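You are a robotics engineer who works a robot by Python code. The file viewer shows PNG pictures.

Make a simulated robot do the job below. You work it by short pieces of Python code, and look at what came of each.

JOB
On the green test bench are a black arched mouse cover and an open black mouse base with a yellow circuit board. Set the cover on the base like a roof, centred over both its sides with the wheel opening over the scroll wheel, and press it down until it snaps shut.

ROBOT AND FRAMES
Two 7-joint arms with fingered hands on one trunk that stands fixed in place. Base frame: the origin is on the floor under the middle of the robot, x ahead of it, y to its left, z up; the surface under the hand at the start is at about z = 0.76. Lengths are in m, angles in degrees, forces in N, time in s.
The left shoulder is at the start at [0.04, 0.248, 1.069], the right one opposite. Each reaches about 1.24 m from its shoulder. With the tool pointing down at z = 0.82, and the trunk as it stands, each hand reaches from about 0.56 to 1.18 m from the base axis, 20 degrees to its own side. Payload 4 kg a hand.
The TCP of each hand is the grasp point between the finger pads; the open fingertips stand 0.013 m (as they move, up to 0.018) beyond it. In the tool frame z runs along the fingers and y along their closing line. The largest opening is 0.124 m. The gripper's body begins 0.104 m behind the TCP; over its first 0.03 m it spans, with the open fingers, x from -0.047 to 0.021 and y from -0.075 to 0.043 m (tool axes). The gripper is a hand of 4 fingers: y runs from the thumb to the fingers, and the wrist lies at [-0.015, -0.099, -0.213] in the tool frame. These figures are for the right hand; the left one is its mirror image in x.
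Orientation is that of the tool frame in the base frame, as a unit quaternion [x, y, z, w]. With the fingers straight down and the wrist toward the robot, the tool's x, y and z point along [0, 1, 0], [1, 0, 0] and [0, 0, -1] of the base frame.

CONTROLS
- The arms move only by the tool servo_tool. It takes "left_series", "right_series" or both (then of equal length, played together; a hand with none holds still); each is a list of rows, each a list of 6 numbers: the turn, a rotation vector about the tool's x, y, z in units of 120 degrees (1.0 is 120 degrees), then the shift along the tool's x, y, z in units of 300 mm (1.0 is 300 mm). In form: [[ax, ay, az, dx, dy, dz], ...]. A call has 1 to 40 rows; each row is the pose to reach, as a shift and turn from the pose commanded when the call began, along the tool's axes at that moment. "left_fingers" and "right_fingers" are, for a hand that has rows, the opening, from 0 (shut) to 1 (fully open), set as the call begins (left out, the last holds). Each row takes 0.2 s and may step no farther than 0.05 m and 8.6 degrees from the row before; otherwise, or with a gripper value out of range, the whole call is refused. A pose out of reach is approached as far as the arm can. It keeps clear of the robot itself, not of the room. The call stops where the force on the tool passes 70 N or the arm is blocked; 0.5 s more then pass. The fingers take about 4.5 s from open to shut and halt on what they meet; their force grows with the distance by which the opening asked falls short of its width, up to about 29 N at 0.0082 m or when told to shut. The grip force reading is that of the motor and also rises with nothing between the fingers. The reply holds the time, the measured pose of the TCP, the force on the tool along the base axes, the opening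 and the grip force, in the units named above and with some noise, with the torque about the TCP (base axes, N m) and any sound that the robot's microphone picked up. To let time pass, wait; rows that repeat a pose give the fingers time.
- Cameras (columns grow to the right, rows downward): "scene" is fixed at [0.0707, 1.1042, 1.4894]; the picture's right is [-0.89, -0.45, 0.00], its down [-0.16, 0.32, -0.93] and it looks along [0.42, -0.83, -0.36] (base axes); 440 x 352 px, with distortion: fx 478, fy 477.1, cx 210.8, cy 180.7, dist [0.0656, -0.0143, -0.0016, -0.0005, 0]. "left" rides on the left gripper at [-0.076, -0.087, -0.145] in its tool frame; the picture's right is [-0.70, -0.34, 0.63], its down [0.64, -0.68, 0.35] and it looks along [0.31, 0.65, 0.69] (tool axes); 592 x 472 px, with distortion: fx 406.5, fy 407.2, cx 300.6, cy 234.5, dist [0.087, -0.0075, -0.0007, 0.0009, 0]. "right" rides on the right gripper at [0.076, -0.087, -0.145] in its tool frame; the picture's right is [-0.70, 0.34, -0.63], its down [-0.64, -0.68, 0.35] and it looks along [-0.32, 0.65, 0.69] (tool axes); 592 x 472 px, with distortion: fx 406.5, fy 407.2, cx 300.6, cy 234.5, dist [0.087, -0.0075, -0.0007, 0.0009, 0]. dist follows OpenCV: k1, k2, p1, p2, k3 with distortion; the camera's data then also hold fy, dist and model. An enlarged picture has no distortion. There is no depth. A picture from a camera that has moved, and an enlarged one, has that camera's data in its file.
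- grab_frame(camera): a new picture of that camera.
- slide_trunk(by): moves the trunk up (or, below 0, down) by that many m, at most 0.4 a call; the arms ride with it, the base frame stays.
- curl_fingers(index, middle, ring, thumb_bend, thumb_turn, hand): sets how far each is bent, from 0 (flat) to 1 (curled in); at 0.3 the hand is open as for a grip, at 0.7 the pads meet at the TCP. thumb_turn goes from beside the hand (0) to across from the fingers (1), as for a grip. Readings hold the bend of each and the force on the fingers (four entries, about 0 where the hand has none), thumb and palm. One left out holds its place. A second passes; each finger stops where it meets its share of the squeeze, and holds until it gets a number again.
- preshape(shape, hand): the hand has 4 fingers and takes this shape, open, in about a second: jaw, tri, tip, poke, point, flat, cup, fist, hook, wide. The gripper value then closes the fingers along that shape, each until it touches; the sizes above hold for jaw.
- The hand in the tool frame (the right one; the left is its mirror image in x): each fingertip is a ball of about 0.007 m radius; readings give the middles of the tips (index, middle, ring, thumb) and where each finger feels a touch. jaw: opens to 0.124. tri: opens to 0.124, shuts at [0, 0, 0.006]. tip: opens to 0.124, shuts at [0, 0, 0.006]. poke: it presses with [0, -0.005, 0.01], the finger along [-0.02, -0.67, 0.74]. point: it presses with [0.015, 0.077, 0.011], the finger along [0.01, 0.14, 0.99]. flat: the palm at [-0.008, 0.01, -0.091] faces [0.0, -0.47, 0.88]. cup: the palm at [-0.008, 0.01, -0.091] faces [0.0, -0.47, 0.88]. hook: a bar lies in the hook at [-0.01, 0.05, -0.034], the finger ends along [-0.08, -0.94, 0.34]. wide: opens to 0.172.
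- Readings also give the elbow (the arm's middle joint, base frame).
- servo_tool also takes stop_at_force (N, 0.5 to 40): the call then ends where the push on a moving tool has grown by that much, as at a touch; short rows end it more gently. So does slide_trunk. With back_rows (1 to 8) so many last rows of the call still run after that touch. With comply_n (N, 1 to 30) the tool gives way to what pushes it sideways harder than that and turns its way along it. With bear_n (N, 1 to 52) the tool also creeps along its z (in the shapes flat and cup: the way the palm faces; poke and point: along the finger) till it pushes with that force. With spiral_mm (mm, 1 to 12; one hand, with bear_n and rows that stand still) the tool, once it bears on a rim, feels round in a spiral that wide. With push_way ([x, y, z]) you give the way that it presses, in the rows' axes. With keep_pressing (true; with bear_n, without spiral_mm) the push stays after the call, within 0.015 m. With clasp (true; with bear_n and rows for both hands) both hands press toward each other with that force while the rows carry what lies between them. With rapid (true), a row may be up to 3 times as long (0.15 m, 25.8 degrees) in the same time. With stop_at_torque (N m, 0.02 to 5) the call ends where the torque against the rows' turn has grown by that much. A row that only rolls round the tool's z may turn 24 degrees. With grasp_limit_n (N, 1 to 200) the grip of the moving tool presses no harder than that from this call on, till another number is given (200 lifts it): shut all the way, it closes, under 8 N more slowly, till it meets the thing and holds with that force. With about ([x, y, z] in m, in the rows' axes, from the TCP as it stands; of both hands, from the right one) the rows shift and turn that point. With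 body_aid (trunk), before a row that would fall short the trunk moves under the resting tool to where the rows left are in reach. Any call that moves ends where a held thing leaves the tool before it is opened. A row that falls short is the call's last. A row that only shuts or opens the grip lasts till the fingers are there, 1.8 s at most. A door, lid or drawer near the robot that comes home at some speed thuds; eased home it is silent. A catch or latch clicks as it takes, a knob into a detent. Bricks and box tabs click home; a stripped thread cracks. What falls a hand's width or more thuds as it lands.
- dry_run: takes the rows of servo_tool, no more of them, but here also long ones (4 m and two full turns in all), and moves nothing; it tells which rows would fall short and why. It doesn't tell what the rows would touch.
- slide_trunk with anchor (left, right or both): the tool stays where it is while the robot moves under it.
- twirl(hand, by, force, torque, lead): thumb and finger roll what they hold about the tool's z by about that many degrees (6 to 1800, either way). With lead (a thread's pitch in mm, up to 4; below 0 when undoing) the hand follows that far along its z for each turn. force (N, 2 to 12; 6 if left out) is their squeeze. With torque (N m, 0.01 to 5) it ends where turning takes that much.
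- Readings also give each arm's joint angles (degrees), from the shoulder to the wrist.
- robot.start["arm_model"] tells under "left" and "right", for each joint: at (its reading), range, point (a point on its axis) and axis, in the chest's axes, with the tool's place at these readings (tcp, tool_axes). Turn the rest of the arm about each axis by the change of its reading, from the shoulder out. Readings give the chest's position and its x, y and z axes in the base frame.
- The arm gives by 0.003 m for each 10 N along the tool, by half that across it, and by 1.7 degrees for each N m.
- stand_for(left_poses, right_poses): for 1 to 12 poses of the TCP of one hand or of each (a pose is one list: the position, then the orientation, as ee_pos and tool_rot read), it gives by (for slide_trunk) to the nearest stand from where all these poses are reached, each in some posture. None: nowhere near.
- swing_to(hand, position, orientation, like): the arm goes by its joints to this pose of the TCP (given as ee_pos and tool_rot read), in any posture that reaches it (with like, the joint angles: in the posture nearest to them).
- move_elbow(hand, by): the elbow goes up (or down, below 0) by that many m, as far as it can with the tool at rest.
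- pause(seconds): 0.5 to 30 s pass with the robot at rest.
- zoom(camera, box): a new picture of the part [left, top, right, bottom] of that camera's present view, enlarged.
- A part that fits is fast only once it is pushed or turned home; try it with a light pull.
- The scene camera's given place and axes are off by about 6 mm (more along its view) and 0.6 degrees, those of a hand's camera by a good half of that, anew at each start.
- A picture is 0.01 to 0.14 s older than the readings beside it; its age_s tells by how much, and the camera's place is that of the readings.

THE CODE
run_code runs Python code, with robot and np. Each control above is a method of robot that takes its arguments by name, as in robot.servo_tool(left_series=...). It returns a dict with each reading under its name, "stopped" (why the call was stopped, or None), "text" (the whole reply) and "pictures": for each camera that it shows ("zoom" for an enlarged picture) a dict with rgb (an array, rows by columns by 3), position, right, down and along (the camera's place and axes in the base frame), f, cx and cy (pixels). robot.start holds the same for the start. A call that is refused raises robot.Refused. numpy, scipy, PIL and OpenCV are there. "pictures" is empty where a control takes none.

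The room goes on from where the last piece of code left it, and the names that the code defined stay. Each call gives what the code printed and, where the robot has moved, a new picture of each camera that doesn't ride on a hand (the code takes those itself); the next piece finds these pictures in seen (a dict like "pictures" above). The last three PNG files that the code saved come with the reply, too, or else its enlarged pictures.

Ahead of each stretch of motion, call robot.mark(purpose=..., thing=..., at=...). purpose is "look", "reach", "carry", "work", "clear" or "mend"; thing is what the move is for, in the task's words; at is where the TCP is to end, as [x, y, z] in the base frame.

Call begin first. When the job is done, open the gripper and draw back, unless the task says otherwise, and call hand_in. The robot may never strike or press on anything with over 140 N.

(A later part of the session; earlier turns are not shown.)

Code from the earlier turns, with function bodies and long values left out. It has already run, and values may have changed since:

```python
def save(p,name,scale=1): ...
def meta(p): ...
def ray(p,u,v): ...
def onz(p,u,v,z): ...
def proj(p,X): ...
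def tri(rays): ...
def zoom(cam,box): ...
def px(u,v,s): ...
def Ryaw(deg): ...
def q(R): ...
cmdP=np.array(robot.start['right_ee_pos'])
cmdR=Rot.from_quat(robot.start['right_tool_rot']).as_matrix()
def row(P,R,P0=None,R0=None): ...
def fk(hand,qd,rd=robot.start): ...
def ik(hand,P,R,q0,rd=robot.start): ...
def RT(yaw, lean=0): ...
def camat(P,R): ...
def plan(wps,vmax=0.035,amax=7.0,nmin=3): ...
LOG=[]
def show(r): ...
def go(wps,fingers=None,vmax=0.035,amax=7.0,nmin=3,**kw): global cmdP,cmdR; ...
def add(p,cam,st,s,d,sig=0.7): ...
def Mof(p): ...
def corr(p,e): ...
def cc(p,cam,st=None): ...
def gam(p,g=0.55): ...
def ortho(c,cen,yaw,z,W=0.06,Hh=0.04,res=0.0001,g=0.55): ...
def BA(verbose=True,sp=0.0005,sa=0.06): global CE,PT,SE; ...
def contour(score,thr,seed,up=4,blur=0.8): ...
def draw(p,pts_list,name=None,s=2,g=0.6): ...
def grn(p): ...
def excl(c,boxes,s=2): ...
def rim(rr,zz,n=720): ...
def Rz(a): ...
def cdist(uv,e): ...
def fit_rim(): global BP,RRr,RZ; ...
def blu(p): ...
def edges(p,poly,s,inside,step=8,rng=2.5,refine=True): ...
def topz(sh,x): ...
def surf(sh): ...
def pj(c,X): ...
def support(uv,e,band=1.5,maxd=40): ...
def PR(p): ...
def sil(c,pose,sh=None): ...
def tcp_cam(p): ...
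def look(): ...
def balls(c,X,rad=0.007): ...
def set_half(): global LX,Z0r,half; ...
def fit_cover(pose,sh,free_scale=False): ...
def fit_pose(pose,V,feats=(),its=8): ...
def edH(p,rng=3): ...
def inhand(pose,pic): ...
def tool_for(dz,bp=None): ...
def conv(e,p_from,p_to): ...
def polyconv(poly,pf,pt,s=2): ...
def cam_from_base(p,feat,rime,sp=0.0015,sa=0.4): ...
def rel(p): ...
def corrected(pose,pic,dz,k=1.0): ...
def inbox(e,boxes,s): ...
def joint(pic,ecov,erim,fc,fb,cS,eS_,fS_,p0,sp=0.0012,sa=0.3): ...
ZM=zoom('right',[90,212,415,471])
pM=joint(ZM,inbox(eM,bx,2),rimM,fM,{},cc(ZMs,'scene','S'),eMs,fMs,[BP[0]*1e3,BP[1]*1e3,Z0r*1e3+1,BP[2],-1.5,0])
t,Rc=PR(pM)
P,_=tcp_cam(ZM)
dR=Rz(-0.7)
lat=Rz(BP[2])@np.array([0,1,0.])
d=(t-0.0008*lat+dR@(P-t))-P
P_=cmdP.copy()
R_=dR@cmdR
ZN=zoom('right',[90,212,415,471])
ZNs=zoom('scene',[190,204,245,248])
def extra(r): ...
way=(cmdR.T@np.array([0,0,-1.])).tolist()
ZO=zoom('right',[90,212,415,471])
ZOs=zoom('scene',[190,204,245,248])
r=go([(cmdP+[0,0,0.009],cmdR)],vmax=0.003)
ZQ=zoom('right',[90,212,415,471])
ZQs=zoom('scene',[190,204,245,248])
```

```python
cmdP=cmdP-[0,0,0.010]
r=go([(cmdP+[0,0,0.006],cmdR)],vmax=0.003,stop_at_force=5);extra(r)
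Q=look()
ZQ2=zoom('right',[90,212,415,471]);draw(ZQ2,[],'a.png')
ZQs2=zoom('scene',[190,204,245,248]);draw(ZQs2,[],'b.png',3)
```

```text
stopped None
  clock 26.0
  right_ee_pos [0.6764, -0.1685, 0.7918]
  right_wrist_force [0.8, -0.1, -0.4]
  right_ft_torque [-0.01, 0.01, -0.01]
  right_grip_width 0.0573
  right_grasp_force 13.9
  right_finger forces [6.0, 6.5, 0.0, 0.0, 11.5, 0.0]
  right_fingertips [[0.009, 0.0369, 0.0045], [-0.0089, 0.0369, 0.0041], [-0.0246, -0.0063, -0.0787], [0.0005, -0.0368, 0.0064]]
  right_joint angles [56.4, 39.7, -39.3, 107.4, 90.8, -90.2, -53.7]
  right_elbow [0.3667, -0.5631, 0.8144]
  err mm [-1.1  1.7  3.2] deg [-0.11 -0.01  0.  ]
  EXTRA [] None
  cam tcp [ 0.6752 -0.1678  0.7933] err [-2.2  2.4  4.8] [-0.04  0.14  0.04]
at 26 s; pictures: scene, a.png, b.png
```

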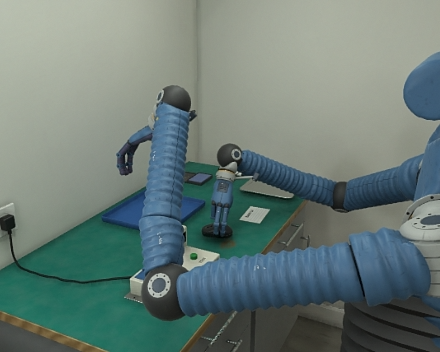

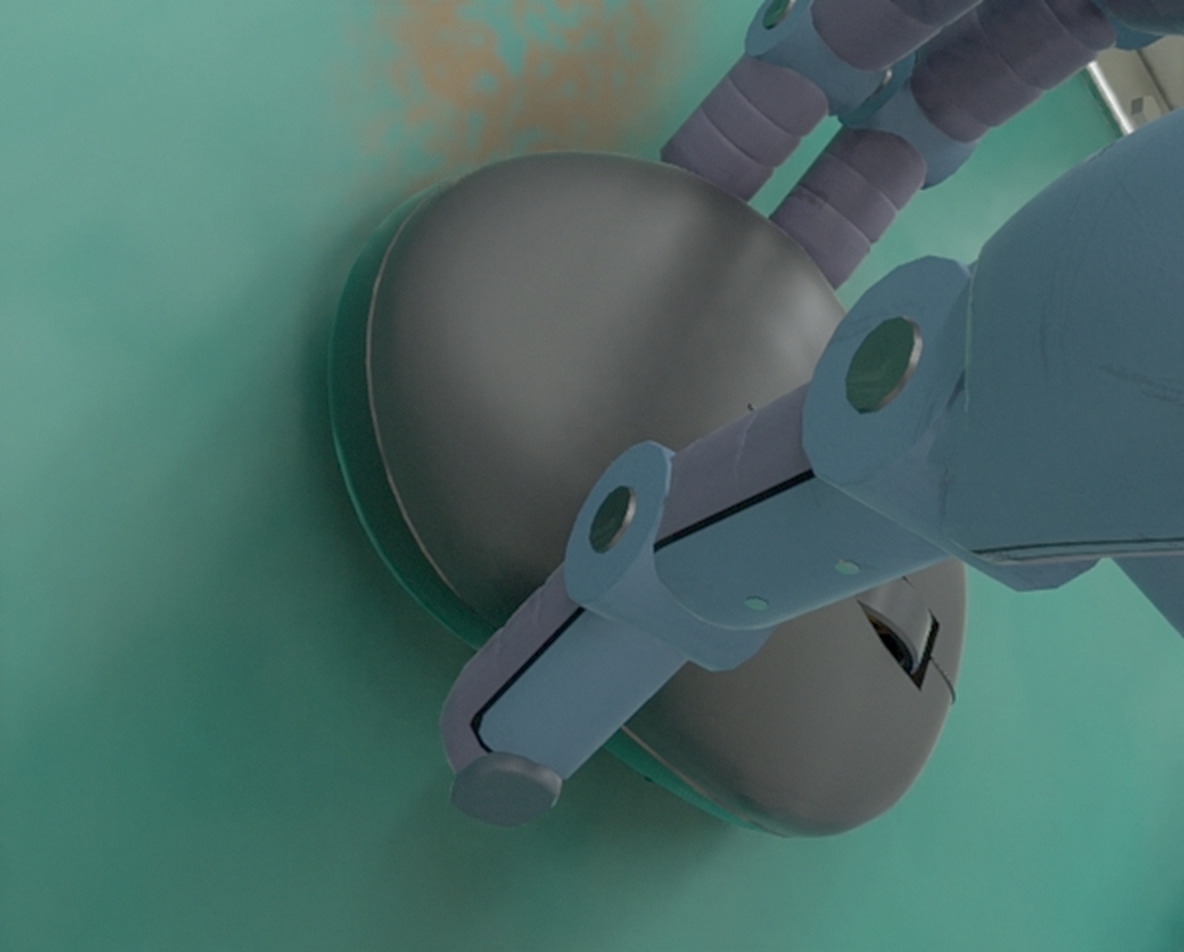

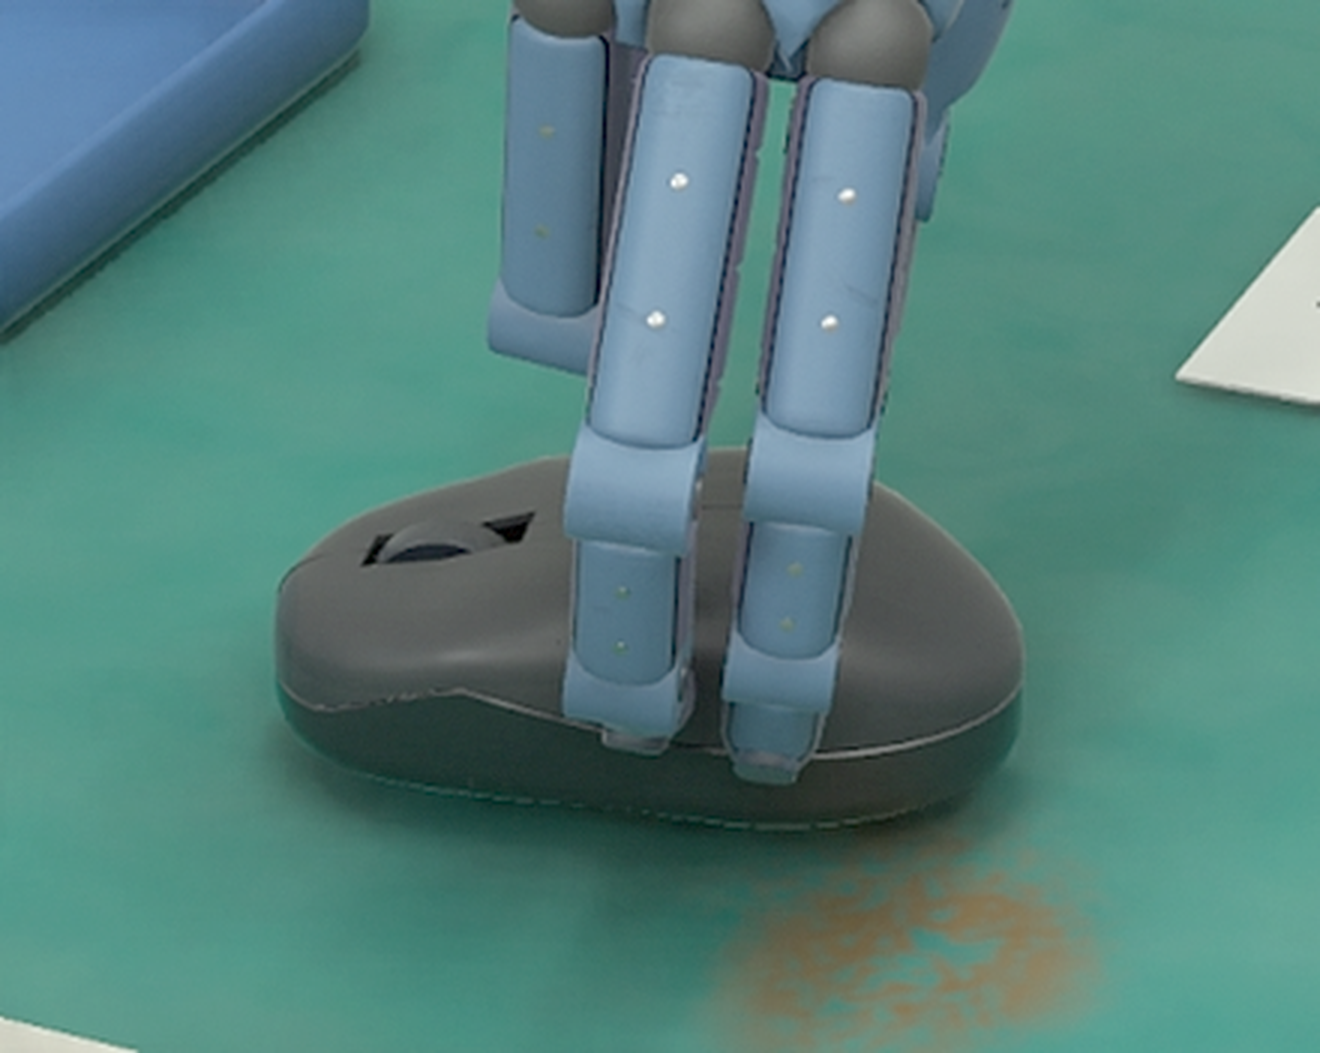

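```python
robot.mark(purpose='carry',thing='closed mouse',at=[0.676,-0.169,0.786])
r=go([(cmdP-[0,0,0.0072],cmdR)],vmax=0.003,stop_at_force=3);extra(r)
robot.mark(purpose='clear',thing='closed mouse',at=[0.680,-0.185,0.91])
r=robot.servo_tool(right_series=[[0]*6],right_fingers=0.65);show(r);extra(r)
if r['right_grip_width']>0.07:
    r=go([(cmdP+[0,0,0.045],cmdR),(cmdP+[0.004,-0.016,0.125],cmdR)],fingers=1.0,vmax=0.022);extra(r)
F_=look();save(F_,'c.png',1.5)
uv=proj(cc(F_,'right'),[[BP[0],BP[1],0.78]])[0]
ZF=zoom('right',[int(uv[0]-95),int(uv[1]-76),int(uv[0]+95),int(uv[1]+76)]);draw(ZF,[],'a.png')
ZFs=zoom('scene',[190,211,245,255]);draw(ZFs,[],'b.png',3)
```

```text
stopped None
  clock 26.9
  right_ee_pos [0.6766, -0.1697, 0.7856]
  right_wrist_force [-1.5, -1.0, 2.1]
  right_ft_torque [0.01, 0.02, -0.01]
  right_grip_width 0.0576
  right_grasp_force 13.9
  right_finger forces [5.9, 6.8, 0.0, 0.1, 12.5, 0.1]
  right_fingertips [[0.009, 0.0369, 0.0045], [-0.0089, 0.0369, 0.0041], [-0.0246, -0.0063, -0.0787], [0.0005, -0.0368, 0.0064]]
  right_joint angles [55.9, 39.8, -39.4, 107.3, 90.5, -89.9, -54.1]
  right_elbow [0.3651, -0.5644, 0.8106]
  err mm [-0.9  0.5  4.2] deg [0.   0.01 0.01]
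  EXTRA [] None
  stopped None
  clock 28.3
  right_ee_pos [0.6772, -0.1693, 0.7861]
  right_wrist_force [-0.1, -0.4, -0.1]
  right_ft_torque [-0.01, -0.01, 0.0]
  right_grip_width 0.0805
  right_grasp_force 0.0
  right_finger forces [0.0, 0.1, 0.0, 0.0, 0.0, 0.0]
  right_fingertips [[0.0096, 0.0466, 0.0048], [-0.009, 0.0472, 0.0047], [-0.023, -0.0101, -0.0674], [0.0003, -0.0479, 0.004]]
  right_joint angles [55.8, 39.9, -39.4, 107.4, 90.5, -89.8, -54.1]
  right_elbow [0.3637, -0.5639, 0.8113]
  err mm [-0.3  0.9  4.7] deg [0.   0.01 0.01]
  EXTRA [] [-0.25, -0.09, 0.76]
  stopped None
  clock 30.3
  right_ee_pos [0.6791, -0.186, 0.9092]
  right_wrist_force [0.9, -0.2, -1.0]
  right_ft_torque [0.0, 0.01, -0.01]
  right_grip_width 0.117
  right_grasp_force 0.2
  right_finger forces [0.0, 0.0, 0.1, 0.0, 0.1, 0.0]
  right_fingertips [[0.0088, 0.0676, 0.0049], [-0.0076, 0.069, 0.0053], [-0.0235, -0.0097, -0.0676], [0.0004, -0.0685, 0.0007]]
  right_joint angles [64.9, 39.4, -36.2, 106.9, 97.3, -96.9, -48.3]
  right_elbow [0.4039, -0.5606, 0.8657]
  err mm [-2.4  0.2  2.8] deg [ 0.11  0.14 -0.21]
  EXTRA [] None
  cam tcp [ 0.6793 -0.1855  0.9119] err [-2.2  0.6  5.5] [ 0.01 -0.07 -0.18]
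at 32 s; pictures: scene, c.png, a.png, b.png
```

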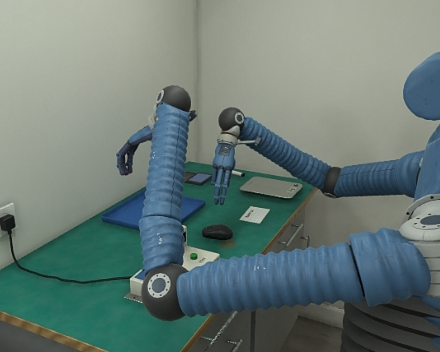

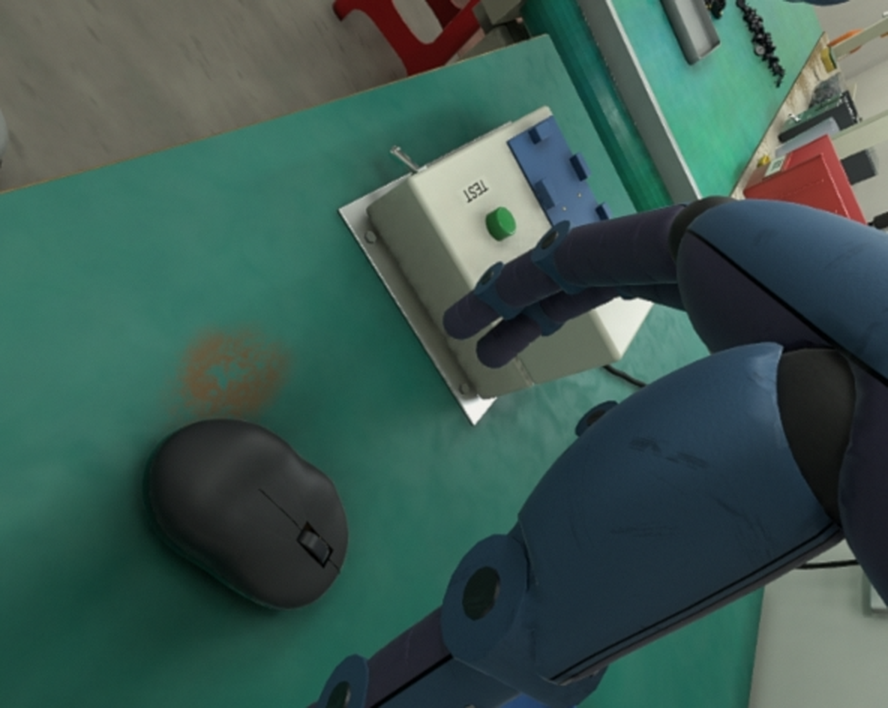

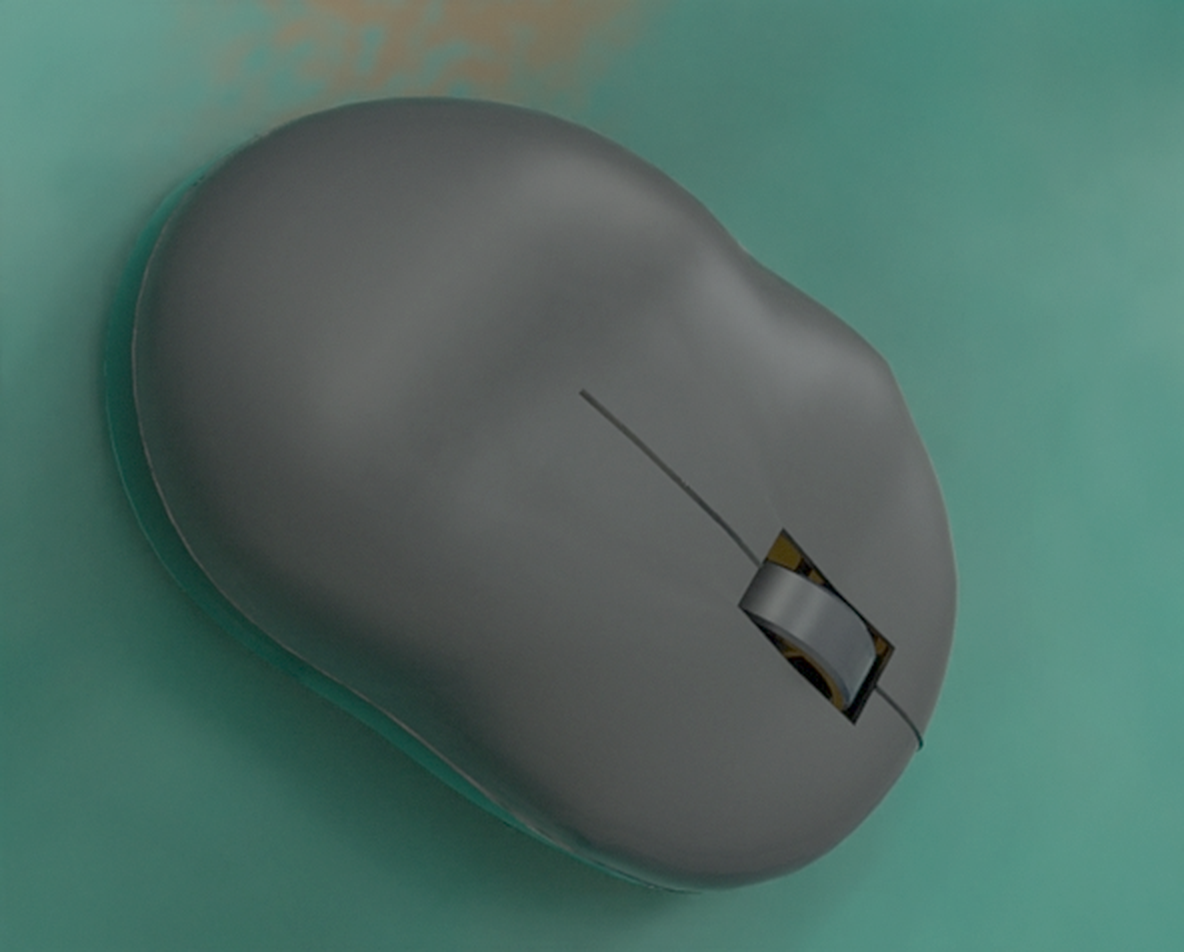

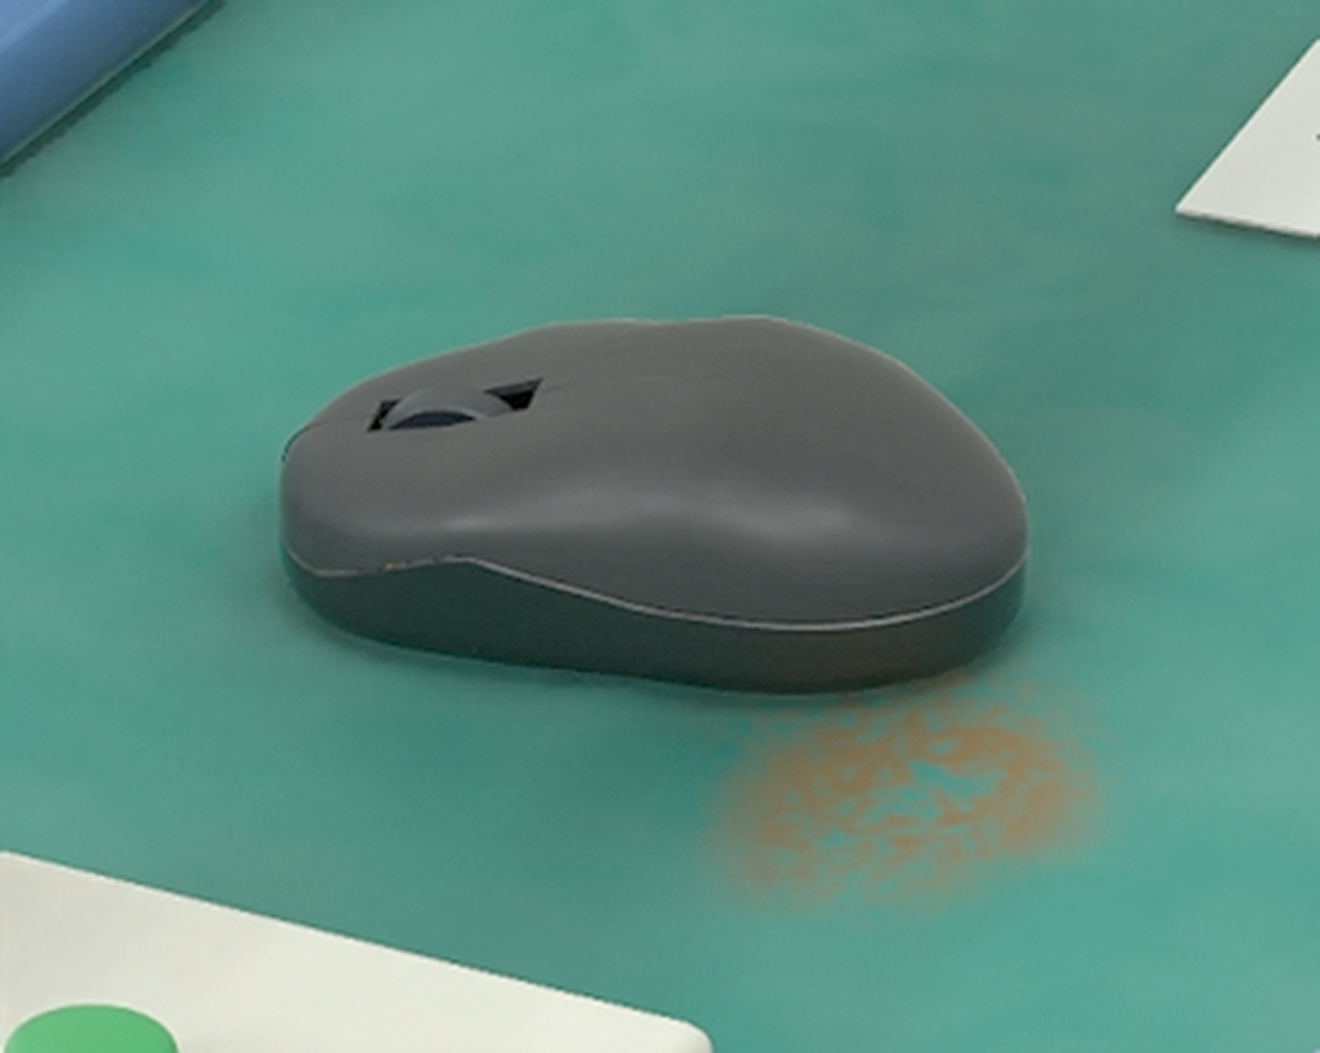

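Request:
hand_in()

```text
Handed in.
```

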